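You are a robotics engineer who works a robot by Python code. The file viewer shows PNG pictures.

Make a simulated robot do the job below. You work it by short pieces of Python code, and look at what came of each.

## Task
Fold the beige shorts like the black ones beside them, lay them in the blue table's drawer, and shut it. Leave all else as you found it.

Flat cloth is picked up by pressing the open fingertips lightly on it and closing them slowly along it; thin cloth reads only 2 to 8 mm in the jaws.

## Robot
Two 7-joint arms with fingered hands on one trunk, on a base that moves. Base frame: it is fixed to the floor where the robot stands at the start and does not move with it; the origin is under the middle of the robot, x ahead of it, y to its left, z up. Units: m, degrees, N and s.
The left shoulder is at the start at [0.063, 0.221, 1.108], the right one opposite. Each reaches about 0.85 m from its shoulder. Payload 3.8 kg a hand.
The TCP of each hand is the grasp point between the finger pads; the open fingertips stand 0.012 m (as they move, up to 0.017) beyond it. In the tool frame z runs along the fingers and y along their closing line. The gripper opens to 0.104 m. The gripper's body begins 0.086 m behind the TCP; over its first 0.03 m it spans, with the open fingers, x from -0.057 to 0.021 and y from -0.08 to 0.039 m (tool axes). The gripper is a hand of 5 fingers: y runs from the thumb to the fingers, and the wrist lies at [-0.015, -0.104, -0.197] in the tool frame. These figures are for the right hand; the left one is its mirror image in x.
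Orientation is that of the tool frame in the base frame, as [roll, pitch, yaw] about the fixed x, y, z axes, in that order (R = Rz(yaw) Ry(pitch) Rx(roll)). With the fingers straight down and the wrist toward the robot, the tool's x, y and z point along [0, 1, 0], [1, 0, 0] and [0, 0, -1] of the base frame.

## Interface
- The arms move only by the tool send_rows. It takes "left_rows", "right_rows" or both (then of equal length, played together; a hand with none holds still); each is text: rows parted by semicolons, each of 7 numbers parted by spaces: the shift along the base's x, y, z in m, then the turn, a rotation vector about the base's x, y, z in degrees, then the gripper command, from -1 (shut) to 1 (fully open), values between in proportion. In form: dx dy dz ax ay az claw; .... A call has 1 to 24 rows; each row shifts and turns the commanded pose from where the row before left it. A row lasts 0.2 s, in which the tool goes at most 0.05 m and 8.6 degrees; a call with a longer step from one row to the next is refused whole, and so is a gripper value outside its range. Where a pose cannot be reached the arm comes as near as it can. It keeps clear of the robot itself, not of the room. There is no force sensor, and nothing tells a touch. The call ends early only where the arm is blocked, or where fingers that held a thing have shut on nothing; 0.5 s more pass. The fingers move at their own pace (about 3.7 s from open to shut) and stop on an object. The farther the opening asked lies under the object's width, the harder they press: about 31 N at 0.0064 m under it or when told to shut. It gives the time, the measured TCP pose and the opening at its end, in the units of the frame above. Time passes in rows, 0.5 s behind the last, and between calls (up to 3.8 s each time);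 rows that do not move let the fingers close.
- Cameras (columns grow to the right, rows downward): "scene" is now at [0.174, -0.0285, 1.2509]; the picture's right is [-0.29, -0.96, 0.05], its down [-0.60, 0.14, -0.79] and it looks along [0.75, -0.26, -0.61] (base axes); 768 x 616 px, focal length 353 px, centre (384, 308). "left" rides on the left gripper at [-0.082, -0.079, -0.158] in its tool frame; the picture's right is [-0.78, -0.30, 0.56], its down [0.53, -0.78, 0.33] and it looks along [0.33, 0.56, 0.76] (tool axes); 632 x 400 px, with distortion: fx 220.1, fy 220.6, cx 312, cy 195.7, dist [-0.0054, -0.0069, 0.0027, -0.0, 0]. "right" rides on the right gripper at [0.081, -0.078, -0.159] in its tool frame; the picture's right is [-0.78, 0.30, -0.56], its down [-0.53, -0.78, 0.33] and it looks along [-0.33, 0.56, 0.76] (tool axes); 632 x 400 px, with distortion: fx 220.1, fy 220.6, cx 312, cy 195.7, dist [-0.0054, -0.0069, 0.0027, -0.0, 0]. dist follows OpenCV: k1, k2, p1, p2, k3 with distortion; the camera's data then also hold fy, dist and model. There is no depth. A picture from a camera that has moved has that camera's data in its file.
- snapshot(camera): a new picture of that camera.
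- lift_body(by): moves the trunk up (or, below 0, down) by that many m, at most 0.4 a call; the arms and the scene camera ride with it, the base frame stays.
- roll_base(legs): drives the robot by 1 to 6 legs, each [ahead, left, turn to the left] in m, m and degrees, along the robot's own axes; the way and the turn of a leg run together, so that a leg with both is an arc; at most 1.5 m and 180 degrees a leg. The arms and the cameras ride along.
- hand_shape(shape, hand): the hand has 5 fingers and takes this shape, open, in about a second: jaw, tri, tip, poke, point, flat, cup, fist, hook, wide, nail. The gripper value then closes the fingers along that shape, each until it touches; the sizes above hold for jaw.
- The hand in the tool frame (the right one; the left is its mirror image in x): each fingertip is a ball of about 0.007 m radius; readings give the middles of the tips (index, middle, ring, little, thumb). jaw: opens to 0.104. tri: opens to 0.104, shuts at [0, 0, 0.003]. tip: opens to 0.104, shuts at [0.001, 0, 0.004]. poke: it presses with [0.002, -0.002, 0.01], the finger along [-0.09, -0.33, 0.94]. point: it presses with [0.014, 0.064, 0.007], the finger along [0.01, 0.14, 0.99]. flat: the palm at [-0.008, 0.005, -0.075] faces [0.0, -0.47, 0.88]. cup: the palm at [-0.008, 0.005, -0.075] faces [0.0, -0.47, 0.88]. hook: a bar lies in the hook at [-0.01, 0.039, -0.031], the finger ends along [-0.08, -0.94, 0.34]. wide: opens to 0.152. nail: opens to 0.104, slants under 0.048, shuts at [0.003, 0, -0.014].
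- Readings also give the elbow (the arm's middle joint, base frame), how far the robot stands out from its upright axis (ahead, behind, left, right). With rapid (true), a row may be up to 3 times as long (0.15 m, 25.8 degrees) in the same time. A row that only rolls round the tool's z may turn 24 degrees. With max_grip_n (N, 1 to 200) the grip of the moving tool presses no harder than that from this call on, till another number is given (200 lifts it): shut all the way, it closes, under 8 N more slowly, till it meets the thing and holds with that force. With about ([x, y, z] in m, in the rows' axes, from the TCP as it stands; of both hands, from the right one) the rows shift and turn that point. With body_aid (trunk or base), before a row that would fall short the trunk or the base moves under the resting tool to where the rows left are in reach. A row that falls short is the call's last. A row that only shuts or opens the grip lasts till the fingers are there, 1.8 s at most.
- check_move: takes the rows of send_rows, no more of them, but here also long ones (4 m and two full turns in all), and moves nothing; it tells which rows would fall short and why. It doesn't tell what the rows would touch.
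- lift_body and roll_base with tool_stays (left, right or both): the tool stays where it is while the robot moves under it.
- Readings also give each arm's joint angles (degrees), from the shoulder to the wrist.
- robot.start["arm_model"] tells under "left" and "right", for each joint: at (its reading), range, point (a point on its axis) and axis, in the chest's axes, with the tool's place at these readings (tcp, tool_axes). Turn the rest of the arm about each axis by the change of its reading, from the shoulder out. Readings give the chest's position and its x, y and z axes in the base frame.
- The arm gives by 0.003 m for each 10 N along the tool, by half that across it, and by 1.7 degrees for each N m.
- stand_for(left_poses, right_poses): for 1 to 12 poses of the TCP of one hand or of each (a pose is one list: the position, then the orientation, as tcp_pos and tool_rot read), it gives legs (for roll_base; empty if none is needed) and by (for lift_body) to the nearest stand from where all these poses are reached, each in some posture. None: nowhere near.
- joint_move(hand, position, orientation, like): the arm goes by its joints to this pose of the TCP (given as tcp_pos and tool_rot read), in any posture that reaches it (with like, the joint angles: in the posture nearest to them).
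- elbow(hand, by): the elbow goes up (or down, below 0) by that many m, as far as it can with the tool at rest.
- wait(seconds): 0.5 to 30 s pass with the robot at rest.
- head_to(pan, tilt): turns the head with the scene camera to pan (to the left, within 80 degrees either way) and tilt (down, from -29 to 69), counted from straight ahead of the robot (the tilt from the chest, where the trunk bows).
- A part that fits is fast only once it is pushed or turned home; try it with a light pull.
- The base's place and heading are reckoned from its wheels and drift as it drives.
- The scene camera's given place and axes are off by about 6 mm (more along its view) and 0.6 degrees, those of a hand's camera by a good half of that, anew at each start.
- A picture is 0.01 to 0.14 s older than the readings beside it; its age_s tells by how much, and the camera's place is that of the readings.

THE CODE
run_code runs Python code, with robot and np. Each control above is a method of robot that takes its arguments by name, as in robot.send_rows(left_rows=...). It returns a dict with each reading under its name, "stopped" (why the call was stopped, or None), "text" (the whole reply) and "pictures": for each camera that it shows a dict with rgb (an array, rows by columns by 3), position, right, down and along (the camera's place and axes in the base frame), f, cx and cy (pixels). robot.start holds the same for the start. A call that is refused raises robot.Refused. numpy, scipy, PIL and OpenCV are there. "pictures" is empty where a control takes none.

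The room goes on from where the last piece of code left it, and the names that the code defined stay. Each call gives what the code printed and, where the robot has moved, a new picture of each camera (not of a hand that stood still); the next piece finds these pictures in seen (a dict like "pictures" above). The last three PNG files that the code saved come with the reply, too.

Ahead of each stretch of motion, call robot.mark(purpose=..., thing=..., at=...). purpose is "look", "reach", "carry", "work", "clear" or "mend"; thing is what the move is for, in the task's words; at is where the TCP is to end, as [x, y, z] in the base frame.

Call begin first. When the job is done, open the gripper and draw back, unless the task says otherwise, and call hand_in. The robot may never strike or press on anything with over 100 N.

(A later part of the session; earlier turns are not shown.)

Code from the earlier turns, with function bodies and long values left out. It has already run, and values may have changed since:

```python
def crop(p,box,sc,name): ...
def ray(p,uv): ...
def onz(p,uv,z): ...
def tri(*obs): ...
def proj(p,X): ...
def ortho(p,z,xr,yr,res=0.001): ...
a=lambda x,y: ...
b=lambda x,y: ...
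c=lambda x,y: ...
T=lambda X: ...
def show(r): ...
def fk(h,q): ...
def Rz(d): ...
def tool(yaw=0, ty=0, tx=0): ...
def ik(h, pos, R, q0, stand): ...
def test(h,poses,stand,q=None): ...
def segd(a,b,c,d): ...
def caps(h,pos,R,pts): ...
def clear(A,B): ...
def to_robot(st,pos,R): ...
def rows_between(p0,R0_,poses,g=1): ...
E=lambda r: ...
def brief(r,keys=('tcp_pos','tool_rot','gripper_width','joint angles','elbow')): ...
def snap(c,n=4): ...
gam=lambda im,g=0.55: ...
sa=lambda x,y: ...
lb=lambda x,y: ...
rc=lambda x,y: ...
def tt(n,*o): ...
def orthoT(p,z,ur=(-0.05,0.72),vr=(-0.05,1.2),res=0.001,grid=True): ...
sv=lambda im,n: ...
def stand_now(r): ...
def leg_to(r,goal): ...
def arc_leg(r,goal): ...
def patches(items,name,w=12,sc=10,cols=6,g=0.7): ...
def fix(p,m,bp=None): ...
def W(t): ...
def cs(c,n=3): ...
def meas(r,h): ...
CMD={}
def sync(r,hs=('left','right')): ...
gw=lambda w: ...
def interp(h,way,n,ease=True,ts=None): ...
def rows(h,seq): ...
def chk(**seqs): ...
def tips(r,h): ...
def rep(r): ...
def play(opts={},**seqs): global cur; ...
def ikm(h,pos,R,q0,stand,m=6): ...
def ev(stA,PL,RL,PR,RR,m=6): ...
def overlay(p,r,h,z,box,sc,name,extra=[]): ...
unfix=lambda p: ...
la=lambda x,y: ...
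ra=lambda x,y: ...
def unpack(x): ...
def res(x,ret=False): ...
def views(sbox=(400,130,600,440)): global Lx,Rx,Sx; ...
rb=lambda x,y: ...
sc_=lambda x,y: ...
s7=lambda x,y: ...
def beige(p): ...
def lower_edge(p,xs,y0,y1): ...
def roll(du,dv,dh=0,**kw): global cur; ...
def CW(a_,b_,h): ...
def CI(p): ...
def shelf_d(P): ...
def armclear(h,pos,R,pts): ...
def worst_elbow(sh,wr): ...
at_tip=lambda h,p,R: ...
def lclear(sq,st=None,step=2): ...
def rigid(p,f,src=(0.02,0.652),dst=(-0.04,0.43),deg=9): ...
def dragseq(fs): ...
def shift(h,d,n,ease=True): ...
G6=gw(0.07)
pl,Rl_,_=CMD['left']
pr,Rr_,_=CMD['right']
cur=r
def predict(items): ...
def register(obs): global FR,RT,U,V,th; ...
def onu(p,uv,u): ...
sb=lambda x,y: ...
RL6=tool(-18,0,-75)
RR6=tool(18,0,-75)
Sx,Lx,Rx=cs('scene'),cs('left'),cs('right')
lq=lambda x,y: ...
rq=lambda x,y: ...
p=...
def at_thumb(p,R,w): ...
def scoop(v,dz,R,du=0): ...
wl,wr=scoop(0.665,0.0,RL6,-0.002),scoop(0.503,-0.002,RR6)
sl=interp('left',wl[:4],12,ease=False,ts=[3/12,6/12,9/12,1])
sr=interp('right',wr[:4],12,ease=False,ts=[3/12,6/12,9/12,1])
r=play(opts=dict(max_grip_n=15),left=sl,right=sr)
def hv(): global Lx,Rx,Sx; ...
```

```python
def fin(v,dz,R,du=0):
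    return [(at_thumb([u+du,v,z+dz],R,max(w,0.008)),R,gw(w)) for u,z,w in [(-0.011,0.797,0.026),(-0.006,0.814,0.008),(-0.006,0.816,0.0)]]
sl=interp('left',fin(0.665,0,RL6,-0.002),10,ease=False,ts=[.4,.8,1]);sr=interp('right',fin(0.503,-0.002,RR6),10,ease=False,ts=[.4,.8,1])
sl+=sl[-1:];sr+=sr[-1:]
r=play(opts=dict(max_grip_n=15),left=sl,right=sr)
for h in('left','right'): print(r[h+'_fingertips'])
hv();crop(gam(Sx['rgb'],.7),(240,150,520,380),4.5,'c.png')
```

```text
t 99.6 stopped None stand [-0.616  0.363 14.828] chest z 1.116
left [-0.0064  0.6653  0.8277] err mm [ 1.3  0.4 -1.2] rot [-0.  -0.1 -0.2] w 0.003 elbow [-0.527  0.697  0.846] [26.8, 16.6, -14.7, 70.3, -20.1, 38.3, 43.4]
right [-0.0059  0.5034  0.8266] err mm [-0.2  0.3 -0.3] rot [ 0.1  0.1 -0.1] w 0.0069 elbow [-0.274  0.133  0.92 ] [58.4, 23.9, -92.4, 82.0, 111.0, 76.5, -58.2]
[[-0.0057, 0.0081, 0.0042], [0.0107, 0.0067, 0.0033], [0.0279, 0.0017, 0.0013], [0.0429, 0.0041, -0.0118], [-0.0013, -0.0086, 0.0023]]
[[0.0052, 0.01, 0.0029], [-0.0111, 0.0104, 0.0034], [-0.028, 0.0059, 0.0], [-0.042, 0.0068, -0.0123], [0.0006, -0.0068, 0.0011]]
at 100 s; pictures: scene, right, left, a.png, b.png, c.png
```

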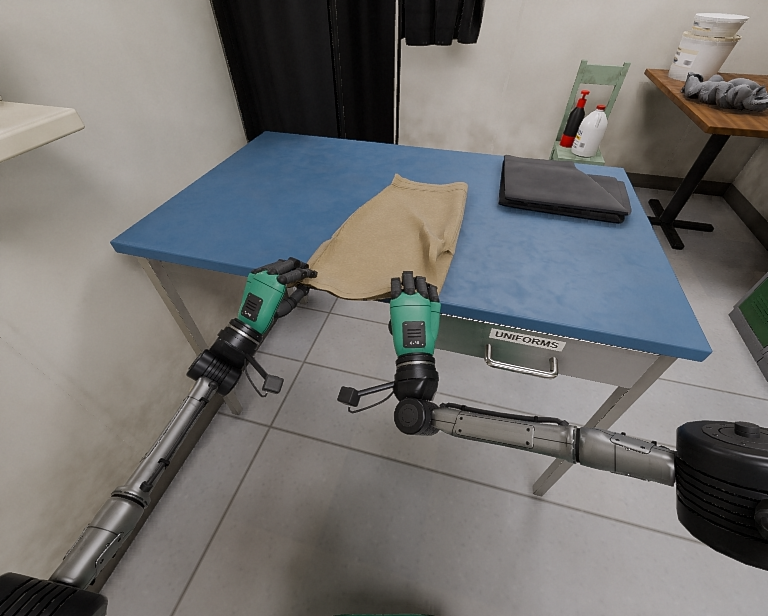

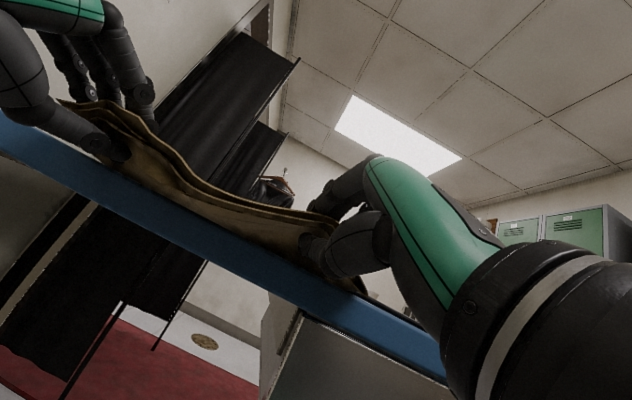

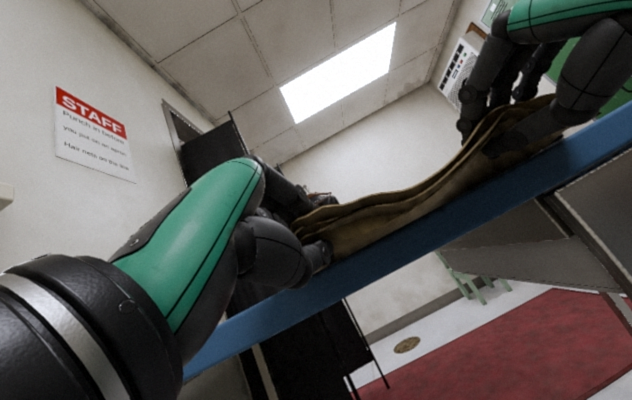

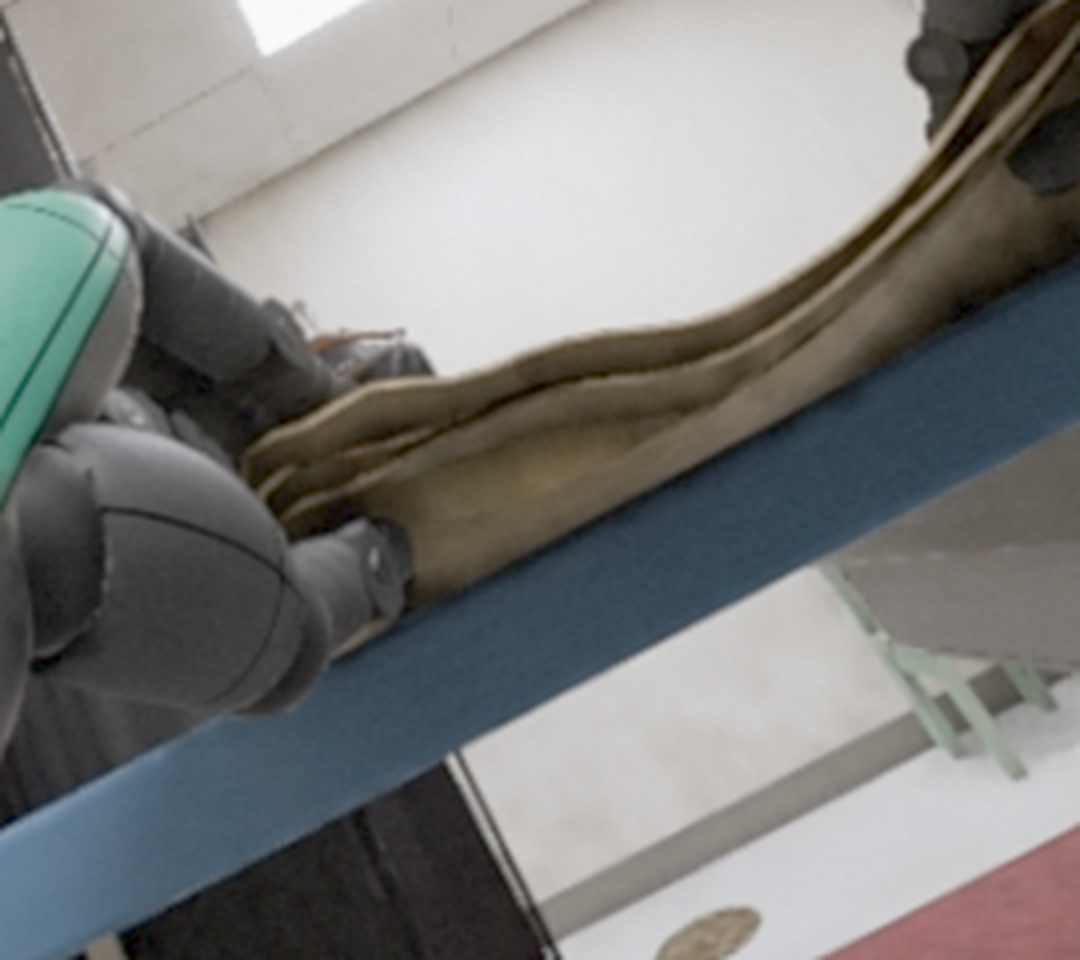

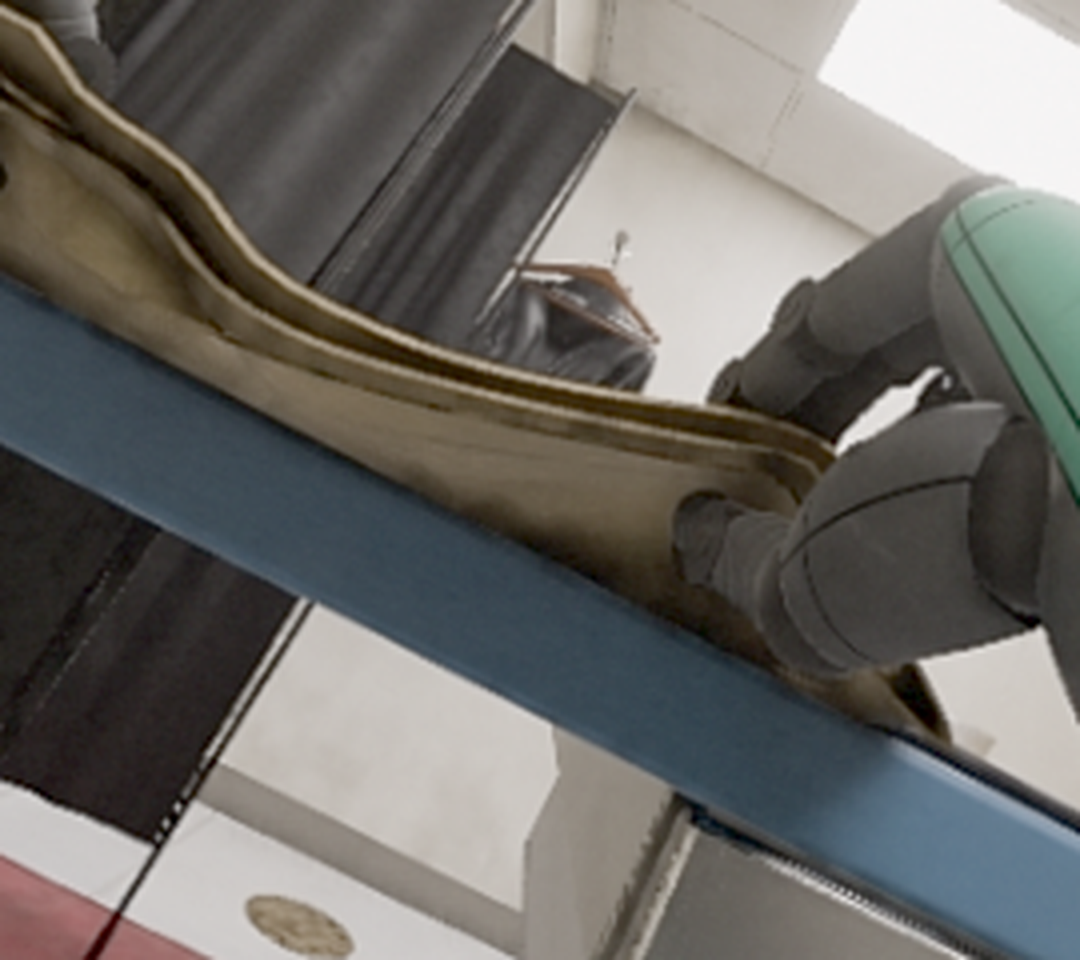

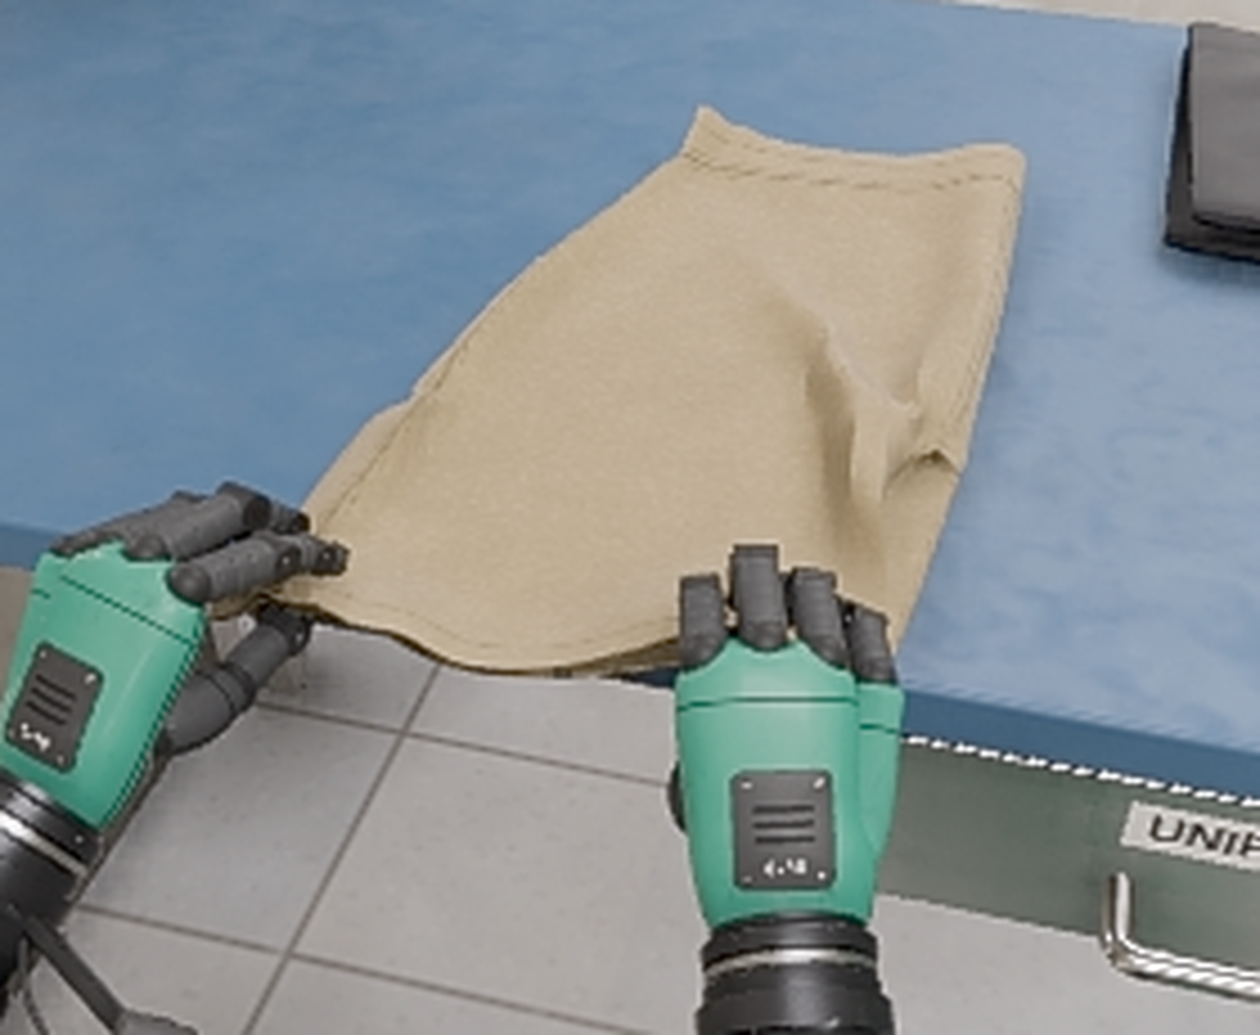

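```python
RL7=tool(-18,-4,-35);RR7=tool(18,4,-35)
sl=interp('left',[([-0.085,0.667,0.87],tool(-18,0,-60),-1),([-0.15,0.667,0.965],RL7,-1)],12)
sr=interp('right',[([-0.085,0.501,0.868],tool(18,0,-60),-1),([-0.15,0.501,0.963],RR7,-1)],12)
chk(left=sl,right=sr);lclear(sl,step=4)
robot.mark(purpose="work",thing="beige shorts",at=W([0.17,0.667,0.845]).round(3).tolist())
r=play(left=sl,right=sr)
Sx,Lx,Rx=cs('scene'),cs('left'),cs('right')
sv(orthoT(Sx,0.812,(-0.1,0.5),(0.25,0.95),0.0006),'b.png')
```

```text
left 12 max step 0.020 4.3
right 12 max step 0.021 4.4
every row is in reach
left fingertips at the last pose, as now bent (base frame): [[0.624, 0.151, 0.965], [0.631, 0.166, 0.964], [0.636, 0.183, 0.962], [0.64, 0.199, 0.973], [0.613, 0.163, 0.957]]
right fingertips at the last pose, as now bent (base frame): [[0.587, 0.005, 0.966], [0.588, -0.011, 0.965], [0.584, -0.028, 0.964], [0.579, -0.043, 0.973], [0.573, 0.001, 0.958]]
[-0.072  0.667  0.86 ] 0.000 [-0.61  0.77  0.87] [-0.28  0.75  0.86] clear 0.227 worst [-0.53  0.87  1.04]
[-0.128  0.667  0.917] 0.000 [-0.63  0.87  1.  ] [-0.33  0.75  0.98] clear 0.073 worst [-0.6   0.89  1.1 ]
[-0.15   0.667  0.965] 0.000 [-0.63  0.88  1.06] [-0.33  0.75  1.07] clear 0.047 worst [-0.63  0.89  1.11]
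t 102.7 stopped None stand [-0.616  0.363 14.828] chest z 1.1163
left [-0.1486  0.6676  0.9636] err mm [ 1.4  0.6 -1.4] rot [-0.3 -0.  -0.2] w 0.0003 elbow [-0.63   0.888  1.086] [64.4, 83.5, -61.2, 129.0, 48.7, -17.8, 40.2]
right [-0.1496  0.5009  0.9628] err mm [ 0.4 -0.1 -0.2] rot [-0.1 -0.1  0. ] w 0.0066 elbow [-0.294  0.135  0.9  ] [49.5, 21.7, -59.9, 133.2, 163.5, 94.2, -119.2]
at 103 s; pictures: scene, right, left, b.png
```

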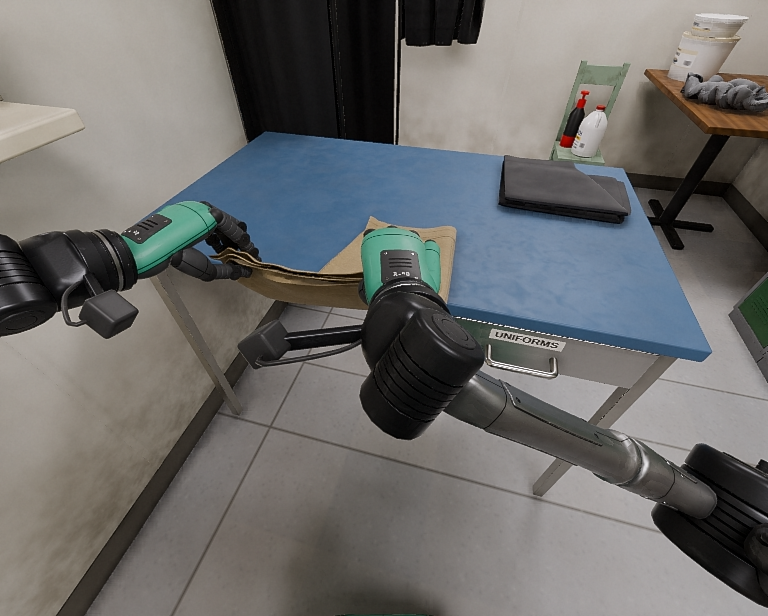

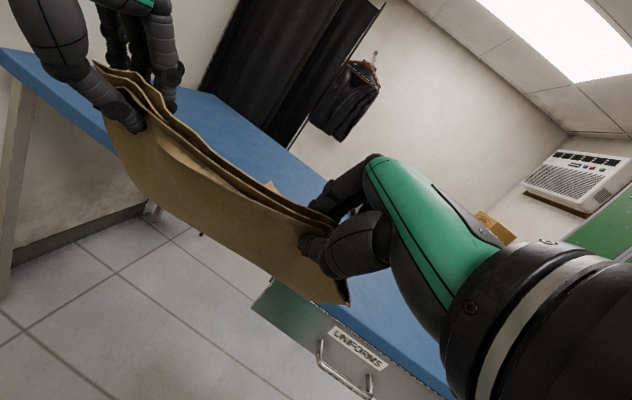

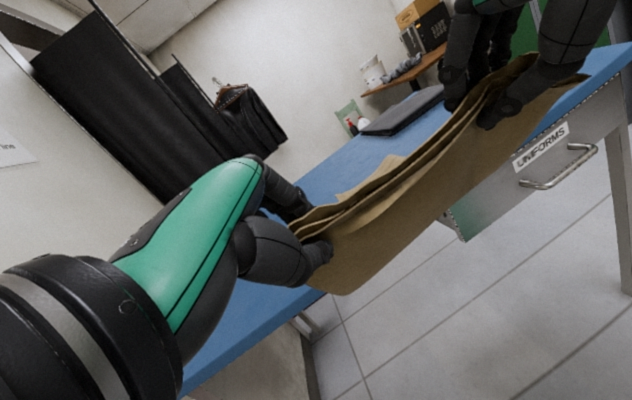

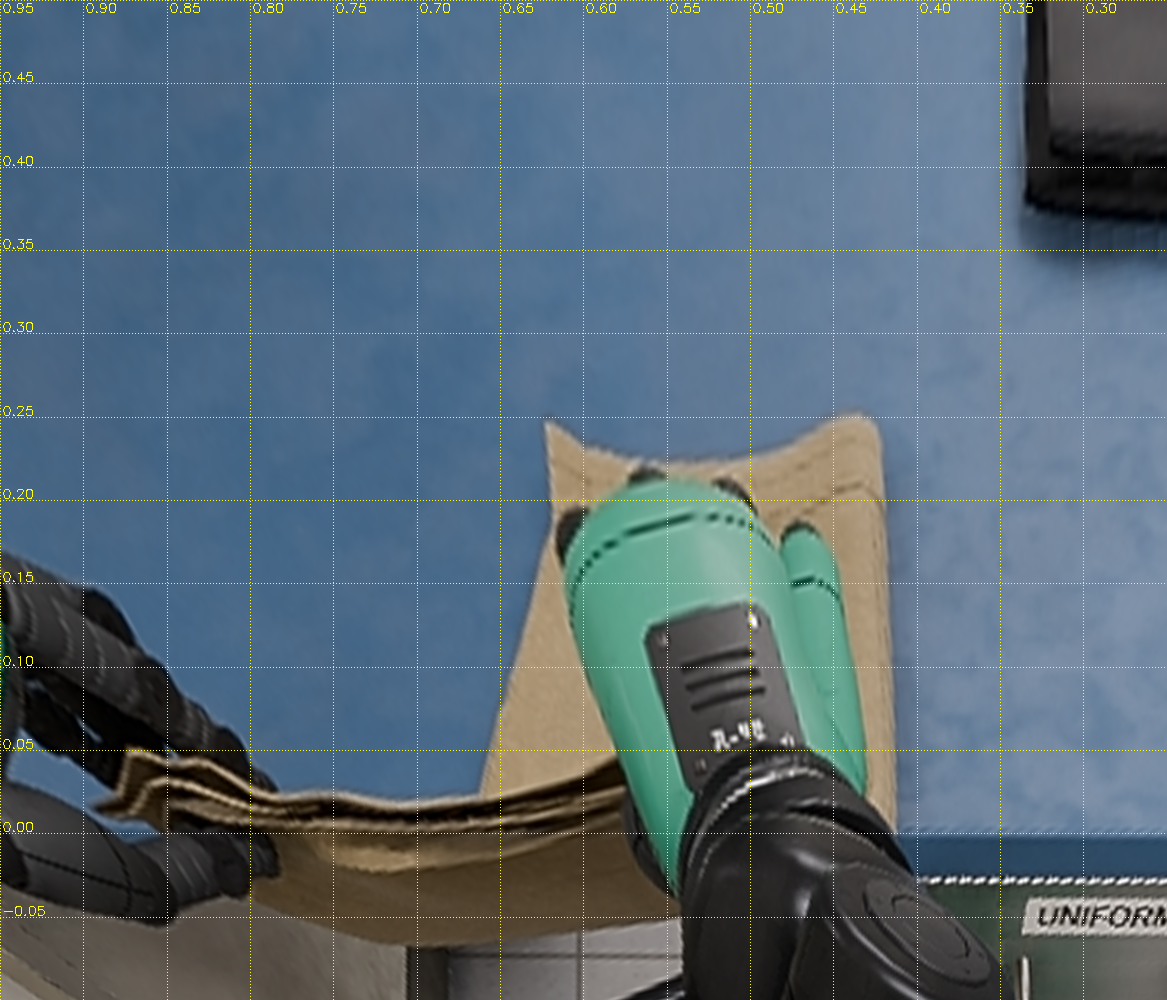

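```python
def fold2(txs,tyl=-6,yaw=20,roll_=0.10):
    way=[(-0.16,0.975),(-0.11,1.01),(-0.04,1.02),(0.11-roll_,0.94),(0.15-roll_,0.85)]
    L_=[([u,0.667,z],tool(-yaw,tyl,t),-1) for (u,z),t in zip(way,txs)];R__=[([u,0.501,z-0.002],tool(yaw,-tyl,t),-1) for (u,z),t in zip(way,txs)]
    return L_,R__
for txs in ([-33,-25,-15,-5,5],[-35,-35,-30,-25,-20],[-35,-35,-35,-35,-35]):
    a_,b_=fold2(txs);print(txs);chk(left=interp('left',a_,20),right=interp('right',b_,20))
```

```text
[-33, -25, -15, -5, 5]
left 20 max step 0.026 3.1
right 20 max step 0.026 3.1
right hand would fall short: row 10, 11, 12, 13, 14, 15, 16, 17, 18, 19, 20 (row 10: the arm would meet the robot's body; short by 0.012 m and 2.0 degrees; another posture of the arm reaches the last pose; with body_aid the robot looks for a place from which the rows are in reach)
left fingertips at the last pose, as now bent (base frame): [[0.816, 0.102, 0.844], [0.823, 0.115, 0.843], [0.828, 0.134, 0.845], [0.84, 0.145, 0.856], [0.805, 0.116, 0.847]]
right fingertips at the last pose, as now bent (base frame): [[0.78, -0.044, 0.844], [0.781, -0.06, 0.842], [0.779, -0.078, 0.844], [0.783, -0.092, 0.854], [0.764, -0.05, 0.846]]
[-35, -35, -30, -25, -20]
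left 20 max step 0.026 2.1
right 20 max step 0.026 2.1
right hand would fall short: row 13, 14, 15, 16, 17, 18, 19, 20 (row 13: the arm would meet the robot's body; short by 0.014 m and 1.0 degrees; another posture of the arm reaches the last pose; with body_aid the robot looks for a place from which the rows are in reach)
left fingertips at the last pose, as now bent (base frame): [[0.818, 0.101, 0.847], [0.824, 0.114, 0.846], [0.829, 0.133, 0.845], [0.836, 0.148, 0.856], [0.806, 0.114, 0.843]]
right fingertips at the last pose, as now bent (base frame): [[0.781, -0.045, 0.848], [0.782, -0.061, 0.846], [0.779, -0.078, 0.846], [0.778, -0.093, 0.856], [0.765, -0.05, 0.843]]
[-35, -35, -35, -35, -35]
left 20 max step 0.026 2.1
right 20 max step 0.026 2.1
right hand would fall short: row 18 (row 18: the arm would meet the robot's body; short by 0.007 m and 0.0 degrees; another posture of the arm reaches the last pose; with body_aid the robot looks for a place from which the rows are in reach)
left fingertips at the last pose, as now bent (base frame): [[0.818, 0.101, 0.85], [0.825, 0.115, 0.848], [0.829, 0.133, 0.845], [0.834, 0.15, 0.855], [0.808, 0.113, 0.841]]
right fingertips at the last pose, as now bent (base frame): [[0.781, -0.045, 0.851], [0.782, -0.061, 0.849], [0.778, -0.078, 0.847], [0.774, -0.094, 0.857], [0.767, -0.05, 0.842]]
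at 103 s; pictures: scene
```

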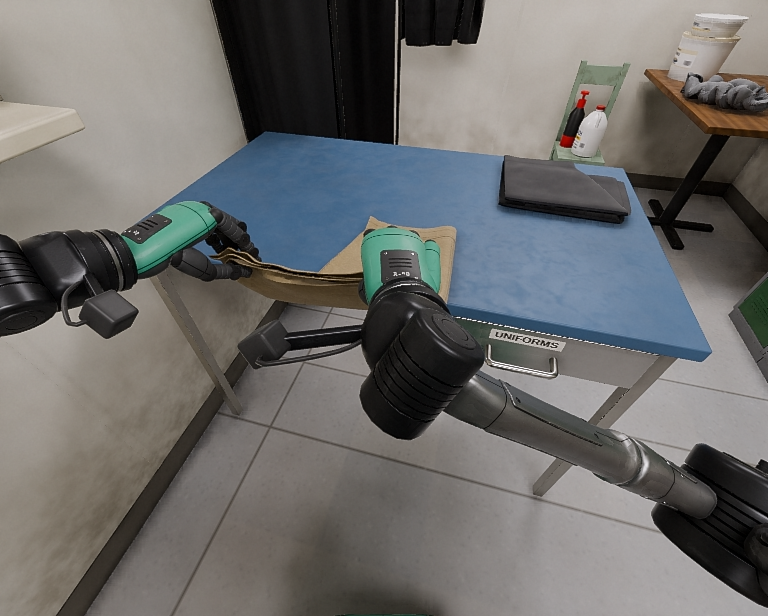

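```python
way=[(-0.16,0.975),(-0.11,1.01),(-0.04,1.02),(0.05,0.975),(0.11,0.90),(0.125,0.855)]
def f2(oL,oR,way=way):
    return interp('left',[([u,0.667,z],tool(*o),-1) for (u,z),o in zip(way,oL)],22),interp('right',[([u,0.501,z-0.002],tool(*o),-1) for (u,z),o in zip(way,oR)],22)
oL=[(-18,-4,-35)]*2+[(-18,-4,-32)]*4
for oR in ([(18,4,-38),(18,4,-42),(18,4,-44),(18,4,-44),(18,4,-42),(18,4,-40)],
           [(20,4,-38),(28,4,-48),(40,4,-55),(48,4,-45),(38,4,-25),(25,4,-15)],
           [(20,4,-38),(30,4,-50),(48,4,-58),(52,4,-40),(38,4,-20),(25,4,-15)]):
    sl,sr=f2(oL,oR);print(oR);chk(left=sl,right=sr)
```

```text
[(18, 4, -38), (18, 4, -42), (18, 4, -44), (18, 4, -44), (18, 4, -42), (18, 4, -40)]
left 22 max step 0.024 0.9
right 22 max step 0.025 2.2
every row is in reach
left fingertips at the last pose, as now bent (base frame): [[0.891, 0.082, 0.854], [0.897, 0.096, 0.853], [0.901, 0.115, 0.851], [0.905, 0.131, 0.862], [0.88, 0.094, 0.846]]
right fingertips at the last pose, as now bent (base frame): [[0.853, -0.064, 0.857], [0.853, -0.08, 0.855], [0.85, -0.097, 0.854], [0.844, -0.112, 0.863], [0.84, -0.068, 0.847]]
[(20, 4, -38), (28, 4, -48), (40, 4, -55), (48, 4, -45), (38, 4, -25), (25, 4, -15)]
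left 22 max step 0.024 0.9
right 22 max step 0.031 4.9
right hand would fall short: row 6, 7, 8, 9, 10, 11, 12 (row 6: joint 5 at its end (1 is at the shoulder); short by 0.003 m and 1.0 degrees; another posture of the arm reaches the last pose; with body_aid the robot looks for a place from which the rows are in reach)
left fingertips at the last pose, as now bent (base frame): [[0.891, 0.082, 0.854], [0.897, 0.096, 0.853], [0.901, 0.115, 0.851], [0.905, 0.131, 0.862], [0.88, 0.094, 0.846]]
right fingertips at the last pose, as now bent (base frame): [[0.854, -0.063, 0.852], [0.855, -0.079, 0.851], [0.854, -0.096, 0.852], [0.856, -0.111, 0.863], [0.838, -0.069, 0.849]]
[(20, 4, -38), (30, 4, -50), (48, 4, -58), (52, 4, -40), (38, 4, -20), (25, 4, -15)]
left 22 max step 0.024 0.9
right 22 max step 0.033 5.5
right hand would fall short: row 7, 8, 9, 10, 11, 12, 13, 14, 15, 16, 17 (row 7: joint 5 at its end (1 is at the shoulder); short by 0.015 m and 4.0 degrees; another posture of the arm reaches the last pose; with body_aid the robot looks for a place from which the rows are in reach)
left fingertips at the last pose, as now bent (base frame): [[0.891, 0.082, 0.854], [0.897, 0.096, 0.853], [0.901, 0.115, 0.851], [0.905, 0.131, 0.862], [0.88, 0.094, 0.846]]
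right fingertips at the last pose, as now bent (base frame): [[0.853, -0.063, 0.852], [0.855, -0.079, 0.851], [0.854, -0.096, 0.852], [0.855, -0.111, 0.863], [0.838, -0.069, 0.849]]
at 103 s; pictures: scene
```

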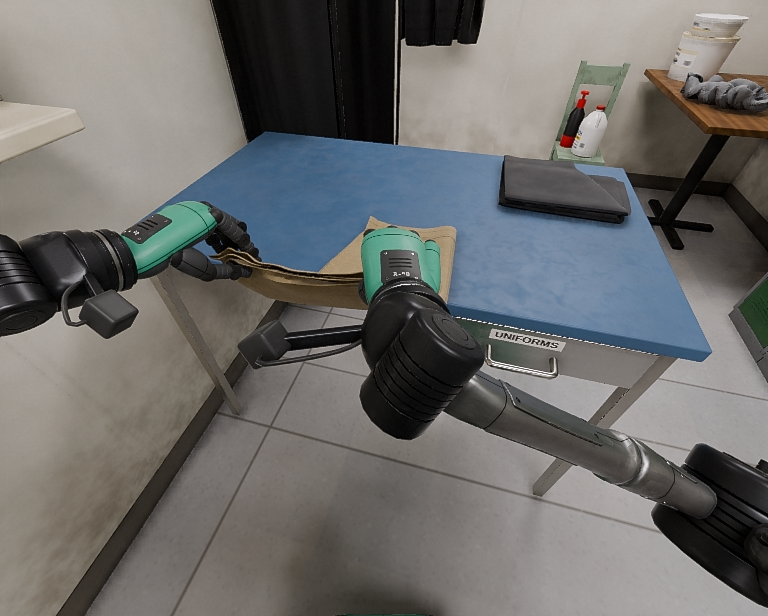

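```python
import inspect
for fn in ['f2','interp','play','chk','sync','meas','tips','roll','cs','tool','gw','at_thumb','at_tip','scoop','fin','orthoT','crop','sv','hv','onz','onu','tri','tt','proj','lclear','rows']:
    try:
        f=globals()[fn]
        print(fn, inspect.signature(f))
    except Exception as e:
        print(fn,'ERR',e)
print(CMD)
p=cs('scene'); sv(p['rgb'],'s0')
pl=cs('left'); sv(pl['rgb'],'l0')
pr=cs('right'); sv(pr['rgb'],'r0')
```

```text
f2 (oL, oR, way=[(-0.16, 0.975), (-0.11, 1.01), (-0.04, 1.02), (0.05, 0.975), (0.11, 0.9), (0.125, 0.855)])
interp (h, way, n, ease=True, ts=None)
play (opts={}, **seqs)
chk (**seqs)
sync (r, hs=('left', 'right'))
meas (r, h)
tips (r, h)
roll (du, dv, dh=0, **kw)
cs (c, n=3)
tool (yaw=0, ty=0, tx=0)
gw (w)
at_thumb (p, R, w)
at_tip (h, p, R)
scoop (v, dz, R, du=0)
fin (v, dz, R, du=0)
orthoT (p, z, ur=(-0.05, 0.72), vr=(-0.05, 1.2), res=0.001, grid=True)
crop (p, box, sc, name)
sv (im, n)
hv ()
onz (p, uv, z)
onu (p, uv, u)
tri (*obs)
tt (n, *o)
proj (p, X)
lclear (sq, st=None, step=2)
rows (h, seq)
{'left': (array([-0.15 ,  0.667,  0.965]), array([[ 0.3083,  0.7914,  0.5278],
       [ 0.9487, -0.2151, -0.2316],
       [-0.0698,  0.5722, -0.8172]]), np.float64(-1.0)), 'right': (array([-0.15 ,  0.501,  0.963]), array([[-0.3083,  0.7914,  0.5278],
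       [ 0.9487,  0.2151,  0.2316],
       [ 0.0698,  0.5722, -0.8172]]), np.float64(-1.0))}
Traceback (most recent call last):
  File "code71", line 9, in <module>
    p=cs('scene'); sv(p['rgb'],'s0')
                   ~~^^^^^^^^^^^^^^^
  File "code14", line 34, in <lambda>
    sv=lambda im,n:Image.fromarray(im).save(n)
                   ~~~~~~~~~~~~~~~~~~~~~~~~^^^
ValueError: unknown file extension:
at 103 s; pictures: none, as the robot has not moved
```

```python
p=cs('scene'); sv(p['rgb'],'s0.png')
pl=cs('left'); sv(pl['rgb'],'l0.png')
pr=cs('right'); sv(pr['rgb'],'r0.png')
oL=[(-18,-4,-35)]*2+[(-18,-4,-32)]*4
oR=[(18,4,-38),(18,4,-42),(18,4,-44),(18,4,-44),(18,4,-42),(18,4,-40)]
sl,sr=f2(oL,oR)
print(len(sl),len(sr))
for a,b in zip(sl,sr): print(np.round(a[0],3),np.round(b[0],3),a[2],b[2])
print(chk(left=sl,right=sr))
print(lclear(sl))
```

```text
22 22
[-0.16   0.667  0.974] [-0.159  0.501  0.97 ] -1.0 -1.0
[-0.157  0.667  0.983] [-0.158  0.501  0.978] -1.0 -1.0
[-0.147  0.667  0.992] [-0.15   0.501  0.987] -1.0 -1.0
[-0.132  0.667  1.001] [-0.135  0.501  0.997] -1.0 -1.0
[-0.115  0.667  1.009] [-0.117  0.501  1.006] -1.0 -1.0
[-0.098  0.667  1.013] [-0.101  0.501  1.01 ] -1.0 -1.0
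[-0.079  0.667  1.016] [-0.081  0.501  1.014] -1.0 -1.0
[-0.058  0.667  1.019] [-0.06   0.501  1.017] -1.0 -1.0
[-0.037  0.667  1.02 ] [-0.039  0.501  1.018] -1.0 -1.0
[-0.015  0.667  1.015] [-0.017  0.501  1.014] -1.0 -1.0
[0.007 0.667 1.005] [0.005 0.501 1.004] -1.0 -1.0
[0.027 0.667 0.992] [0.026 0.501 0.991] -1.0 -1.0
[0.046 0.667 0.978] [0.045 0.501 0.977] -1.0 -1.0
[0.062 0.667 0.965] [0.061 0.501 0.964] -1.0 -1.0
[0.076 0.667 0.95 ] [0.075 0.501 0.949] -1.0 -1.0
[0.089 0.667 0.935] [0.088 0.501 0.933] -1.0 -1.0
[0.099 0.667 0.92 ] [0.099 0.501 0.918] -1.0 -1.0
[0.107 0.667 0.906] [0.107 0.501 0.904] -1.0 -1.0
[0.113 0.667 0.893] [0.113 0.501 0.891] -1.0 -1.0
[0.118 0.667 0.88 ] [0.118 0.501 0.878] -1.0 -1.0
[0.122 0.667 0.867] [0.122 0.501 0.866] -1.0 -1.0
[0.125 0.667 0.855] [0.125 0.501 0.853] -1.0 -1.0
left 22 max step 0.024 0.9
right 22 max step 0.025 2.2
every row is in reach
left fingertips at the last pose, as now bent (base frame): [[0.891, 0.082, 0.854], [0.897, 0.096, 0.853], [0.901, 0.115, 0.851], [0.905, 0.131, 0.862], [0.88, 0.094, 0.846]]
right fingertips at the last pose, as now bent (base frame): [[0.853, -0.064, 0.857], [0.853, -0.08, 0.855], [0.85, -0.097, 0.854], [0.844, -0.112, 0.863], [0.84, -0.068, 0.847]]
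None
[-0.157  0.667  0.983] 0.000 [-0.64  0.88  1.09] [-0.34  0.75  1.08] clear 0.045 worst [-0.64  0.89  1.11]
[-0.132  0.667  1.001] 0.000 [-0.61  0.89  1.08] [-0.31  0.75  1.1 ] clear 0.044 worst [-0.62  0.89  1.11]
[-0.098  0.667  1.013] 0.000 [-0.58  0.88  1.07] [-0.28  0.75  1.12] clear 0.048 worst [-0.58  0.89  1.11]
[-0.058  0.667  1.019] 0.000 [-0.53  0.87  1.06] [-0.24  0.75  1.13] clear 0.057 worst [-0.54  0.89  1.11]
[-0.015  0.667  1.015] 0.000 [-0.49  0.86  1.06] [-0.19  0.75  1.13] clear 0.072 worst [-0.5   0.87  1.11]
[0.027 0.667 0.992] 0.000 [-0.46  0.84  1.05] [-0.15  0.75  1.1 ] clear 0.092 worst [-0.47  0.86  1.11]
[0.062 0.667 0.965] 0.000 [-0.43  0.82  1.04] [-0.12  0.75  1.08] clear 0.113 worst [-0.44  0.84  1.1 ]
[0.089 0.667 0.935] 0.000 [-0.41  0.79  1.03] [-0.09  0.75  1.05] clear 0.138 worst [-0.41  0.81  1.08]
[0.107 0.667 0.906] 0.000 [-0.4   0.77  1.01] [-0.07  0.75  1.02] clear 0.162 worst [-0.39  0.79  1.07]
[0.118 0.667 0.88 ] 0.000 [-0.39  0.75  1.  ] [-0.06  0.75  0.99] clear 0.182 worst [-0.38  0.78  1.06]
[0.125 0.667 0.855] 0.000 [-0.38  0.73  1.  ] [-0.05  0.75  0.97] clear 0.201 worst [-0.37  0.76  1.05]
None
at 103 s; pictures: scene, s0.png, l0.png, r0.png
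```

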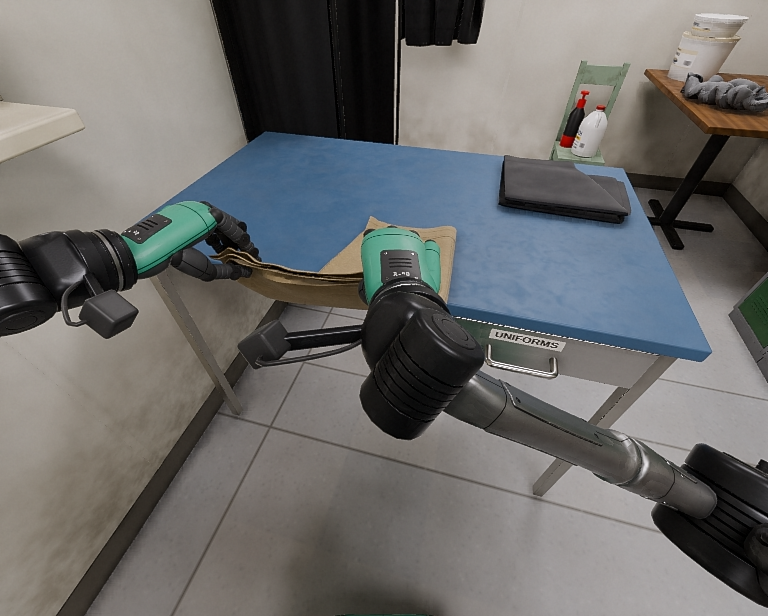

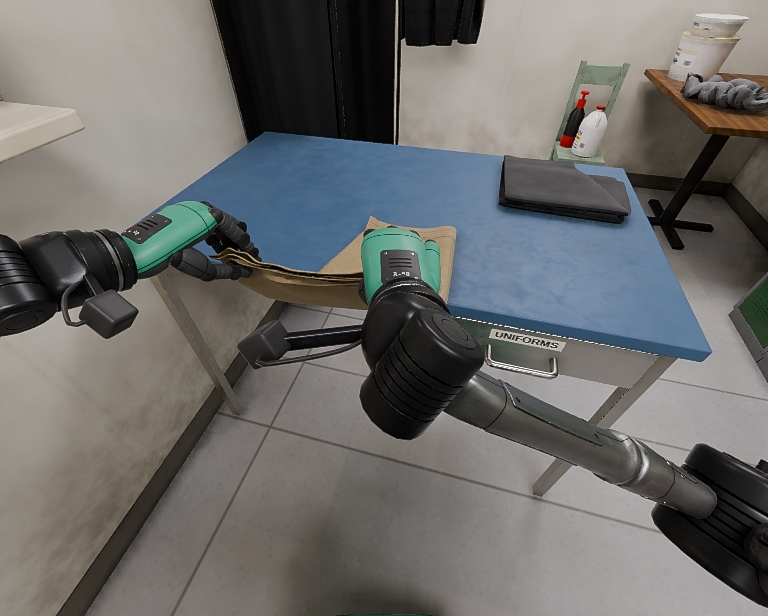

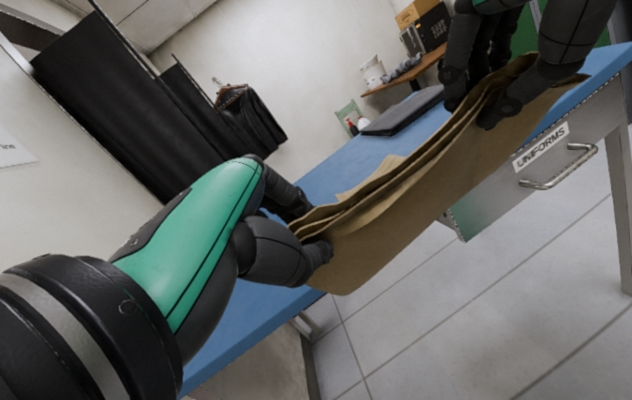

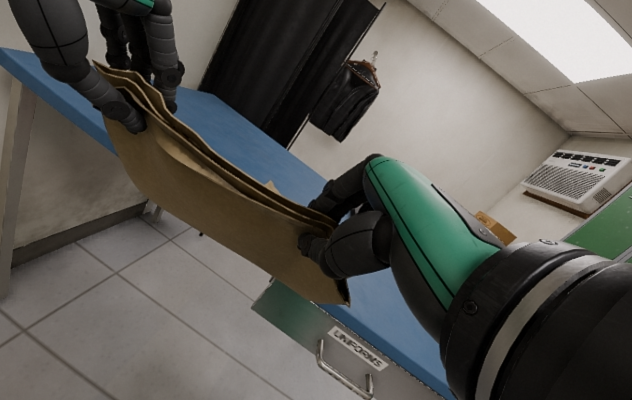

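```python
robot.mark(purpose="work", thing="beige shorts", at=W(np.array([0.125,0.501,0.855])).tolist())
r=play(left=sl,right=sr)
print(r['stopped']); print(r['text'])
for h in ('left','right'): print(h,meas(r,h))
```

```text
t 107.9 stopped None stand [-0.616  0.363 14.828] chest z 1.1162
left [0.126  0.6666 0.8528] err mm [ 1.  -0.4 -2.2] rot [-0.2 -0.3 -0.2] w 0.0003 elbow [-0.379  0.736  0.995] [73.4, 19.8, -55.1, 43.8, 97.7, -24.9, -42.0]
right [0.1257 0.5016 0.854 ] err mm [0.7 0.6 1. ] rot [-0.2 -0.2  0.1] w 0.0061 elbow [-0.294  0.183  0.898] [49.6, 11.1, -38.4, 75.4, 159.9, 37.8, -124.4]
None
clock: 107.9
left_tcp_pos: [0.8855, 0.0911, 0.8528]
left_tool_rot: [147.6, 4.1, 57.2]
left_gripper_width: 0.0003
left_shape: jaw
left_fingertips: [[-0.0048, 0.008, 0.005], [0.0103, 0.0057, 0.0045], [0.0277, 0.0003, 0.0005], [0.043, 0.0016, -0.0118], [-0.0003, -0.009, 0.0031]]
left_joint angles: [73.4, 19.8, -55.1, 43.8, 97.7, -24.9, -42.0]
left_elbow: [0.4142, 0.285, 0.9951]
right_tcp_pos: [0.8438, -0.0686, 0.854]
right_tool_rot: [139.9, -3.8, 93.6]
right_gripper_width: 0.0061
right_shape: jaw
right_fingertips: [[0.0064, 0.0101, 0.0045], [-0.0102, 0.0089, 0.0032], [-0.0291, 0.0053, 0.0004], [-0.042, 0.0068, -0.0123], [0.0022, -0.0067, 0.0017]]
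right_joint angles: [49.6, 11.1, -38.4, 75.4, 159.9, 37.8, -124.4]
right_elbow: [0.3578, -0.2721, 0.8978]
left joints allow a turn about the tool's z of: [0.0, 0.0]
right joints allow a turn about the tool's z of: [100.0, 0.0]
trunk travel left (down, up): [-0.191, 0.266]
robot x, y, heading: [0.0915, -0.0165, 0.3]
stands out: [0.83, 0.37, 0.37, 0.34]
chest position: [0.1177, -0.0138, 1.1162]
chest axes: [[0.9828, 0.0054, -0.1848], [-0.0055, 1.0, 0.0001], [0.1848, 0.0009, 0.9828]]
head pan, tilt: [0.0, 34.9]
left (array([0.126 , 0.6666, 0.8528]), array([[ 0.3127,  0.8138,  0.4899],
       [ 0.9471, -0.2283, -0.2253],
       [-0.0715,  0.5345, -0.8422]]))
right (array([0.1257, 0.5016, 0.854 ]), array([[-0.3105,  0.7402,  0.5964],
       [ 0.9483,  0.1974,  0.2486],
       [ 0.0663,  0.6427, -0.7632]]))
at 108 s; pictures: scene, right, left
```

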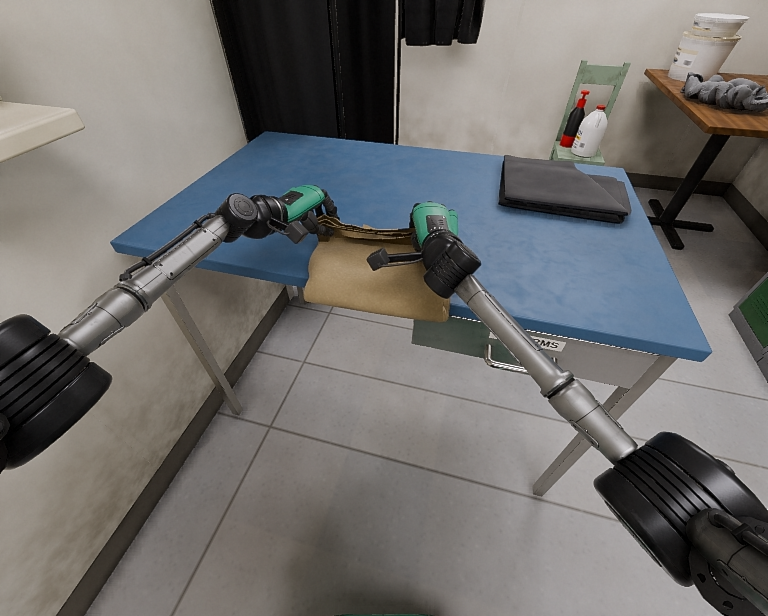

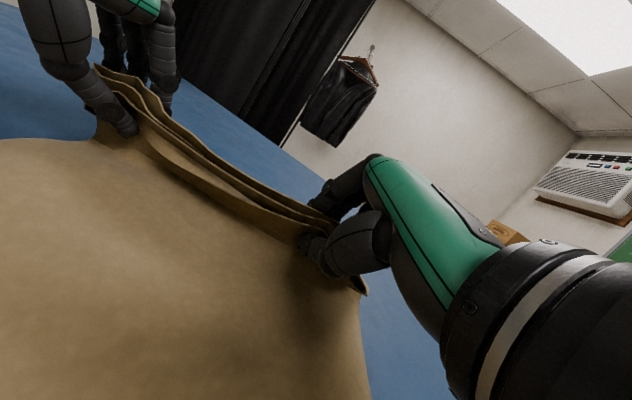

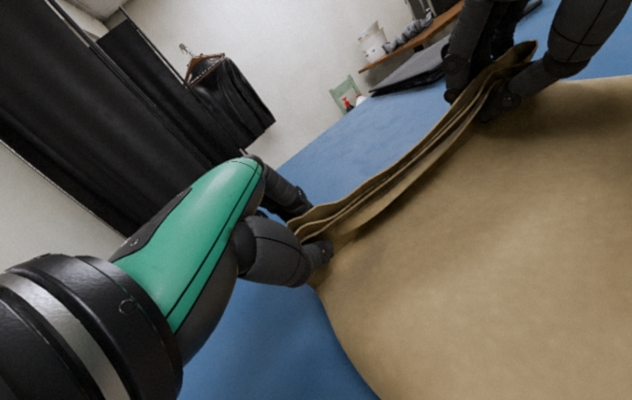

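```python
p=cs('scene'); pl=cs('left'); pr=cs('right')
crop(p,(270,170,490,340),5,'a.png')
sv(gam(pl['rgb']) if callable(gam) else pl['rgb'],'b.png')
print(T(np.array(p['position'])))
print(tips(cur,'left'));print(tips(cur,'right'))
```

```text
[-0.4548  0.4091  1.2452]
[[0.1334 0.6591 0.8532]
 [0.136  0.6741 0.8513]
 [0.1351 0.6927 0.8506]
 [0.1349 0.7097 0.8605]
 [0.1201 0.6677 0.8454]]
[[0.1338 0.5108 0.8575]
 [0.1373 0.4945 0.8566]
 [0.1389 0.4751 0.8552]
 [0.1364 0.46   0.865 ]
 [0.121  0.5028 0.8485]]
at 108 s; pictures: a.png, b.png
```

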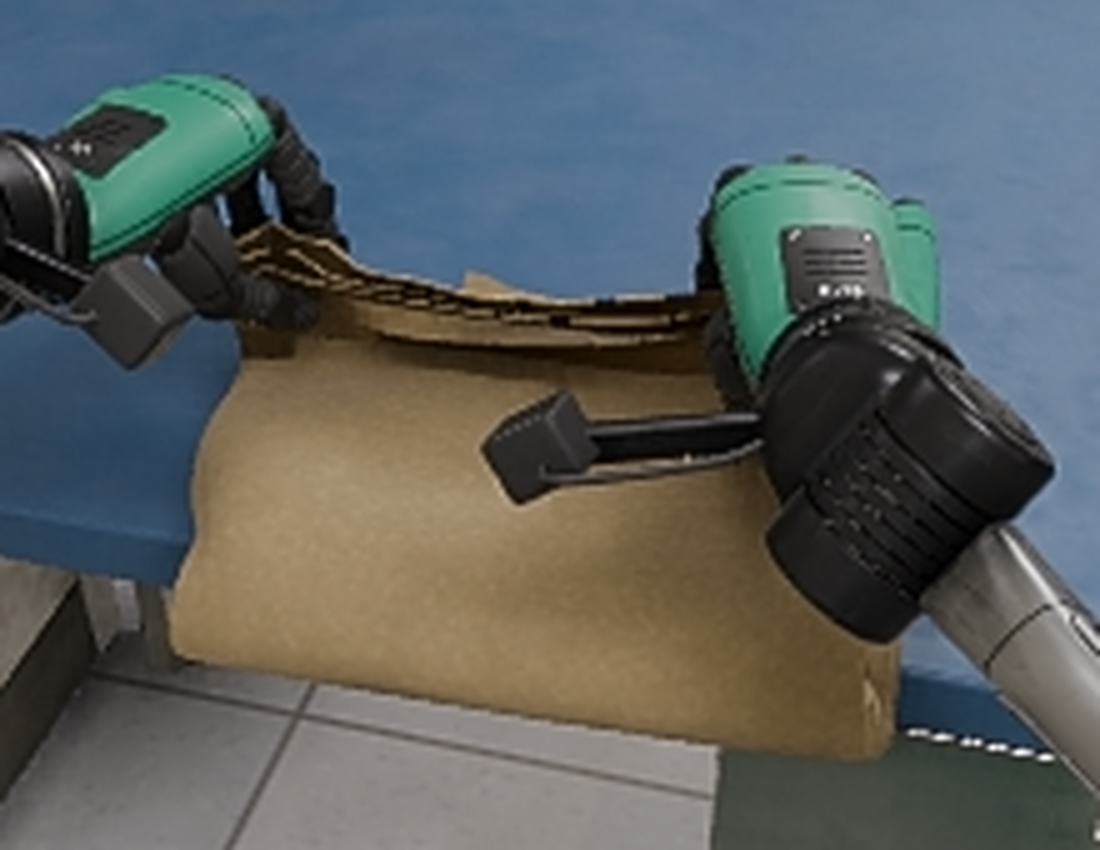

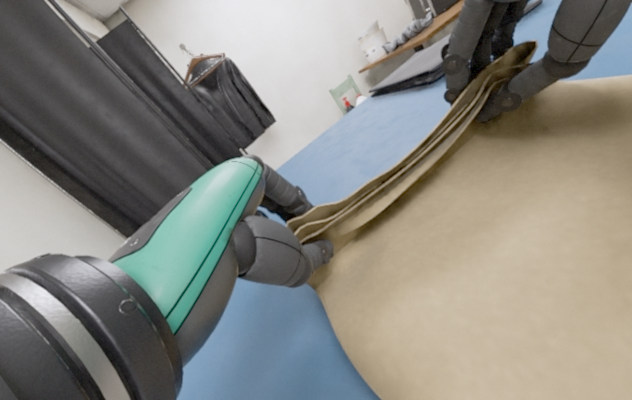

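```python
print('waist corner',onz(p,(270+470/5,170+275/5),0.812))
for uv in [(270+175/5,170+655/5),(270+880/5,170+755/5),(270+520/5,170+705/5)]:
    print([np.round(onz(p,uv,z),3) for z in (0.76,0.78,0.80)])
for uv in [(270+195/5,170+500/5),(270+240/5,170+360/5),(270+500/5,170+375/5),(270+500/5,170+300/5)]:
    print([np.round(onz(p,uv,z),3) for z in (0.82,0.835,0.85,0.875)])
print(T(np.array(pl['position'])),T(np.array(pr['position'])))
crop(pr,(60,40,400,330),3,'a.png'); crop(pl,(260,20,600,330),3,'b.png')
```

```text
waist corner [0.9499 0.0307 0.812 ]
[array([0.758, 0.141, 0.76 ]), array([0.737, 0.135, 0.78 ]), array([0.717, 0.128, 0.8  ])]
[array([ 0.705, -0.13 ,  0.76 ]), array([ 0.687, -0.125,  0.78 ]), array([ 0.669, -0.12 ,  0.8  ])]
[array([0.731, 0.005, 0.76 ]), array([0.711, 0.004, 0.78 ]), array([0.692, 0.003, 0.8  ])]
[array([0.78 , 0.128, 0.82 ]), array([0.762, 0.123, 0.835]), array([0.744, 0.118, 0.85 ]), array([0.713, 0.11 , 0.875])]
[array([0.872, 0.123, 0.82 ]), array([0.85 , 0.118, 0.835]), array([0.829, 0.113, 0.85 ]), array([0.793, 0.105, 0.875])]
[array([0.862, 0.015, 0.82 ]), array([0.841, 0.014, 0.835]), array([0.819, 0.013, 0.85 ]), array([0.784, 0.011, 0.875])]
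[array([0.917, 0.016, 0.82 ]), array([0.894, 0.015, 0.835]), array([0.871, 0.014, 0.85 ]), array([0.832, 0.012, 0.875])]
[-0.0347  0.6456  0.9513] [-0.0583  0.5251  0.9302]
at 108 s; pictures: a.png, b.png
```

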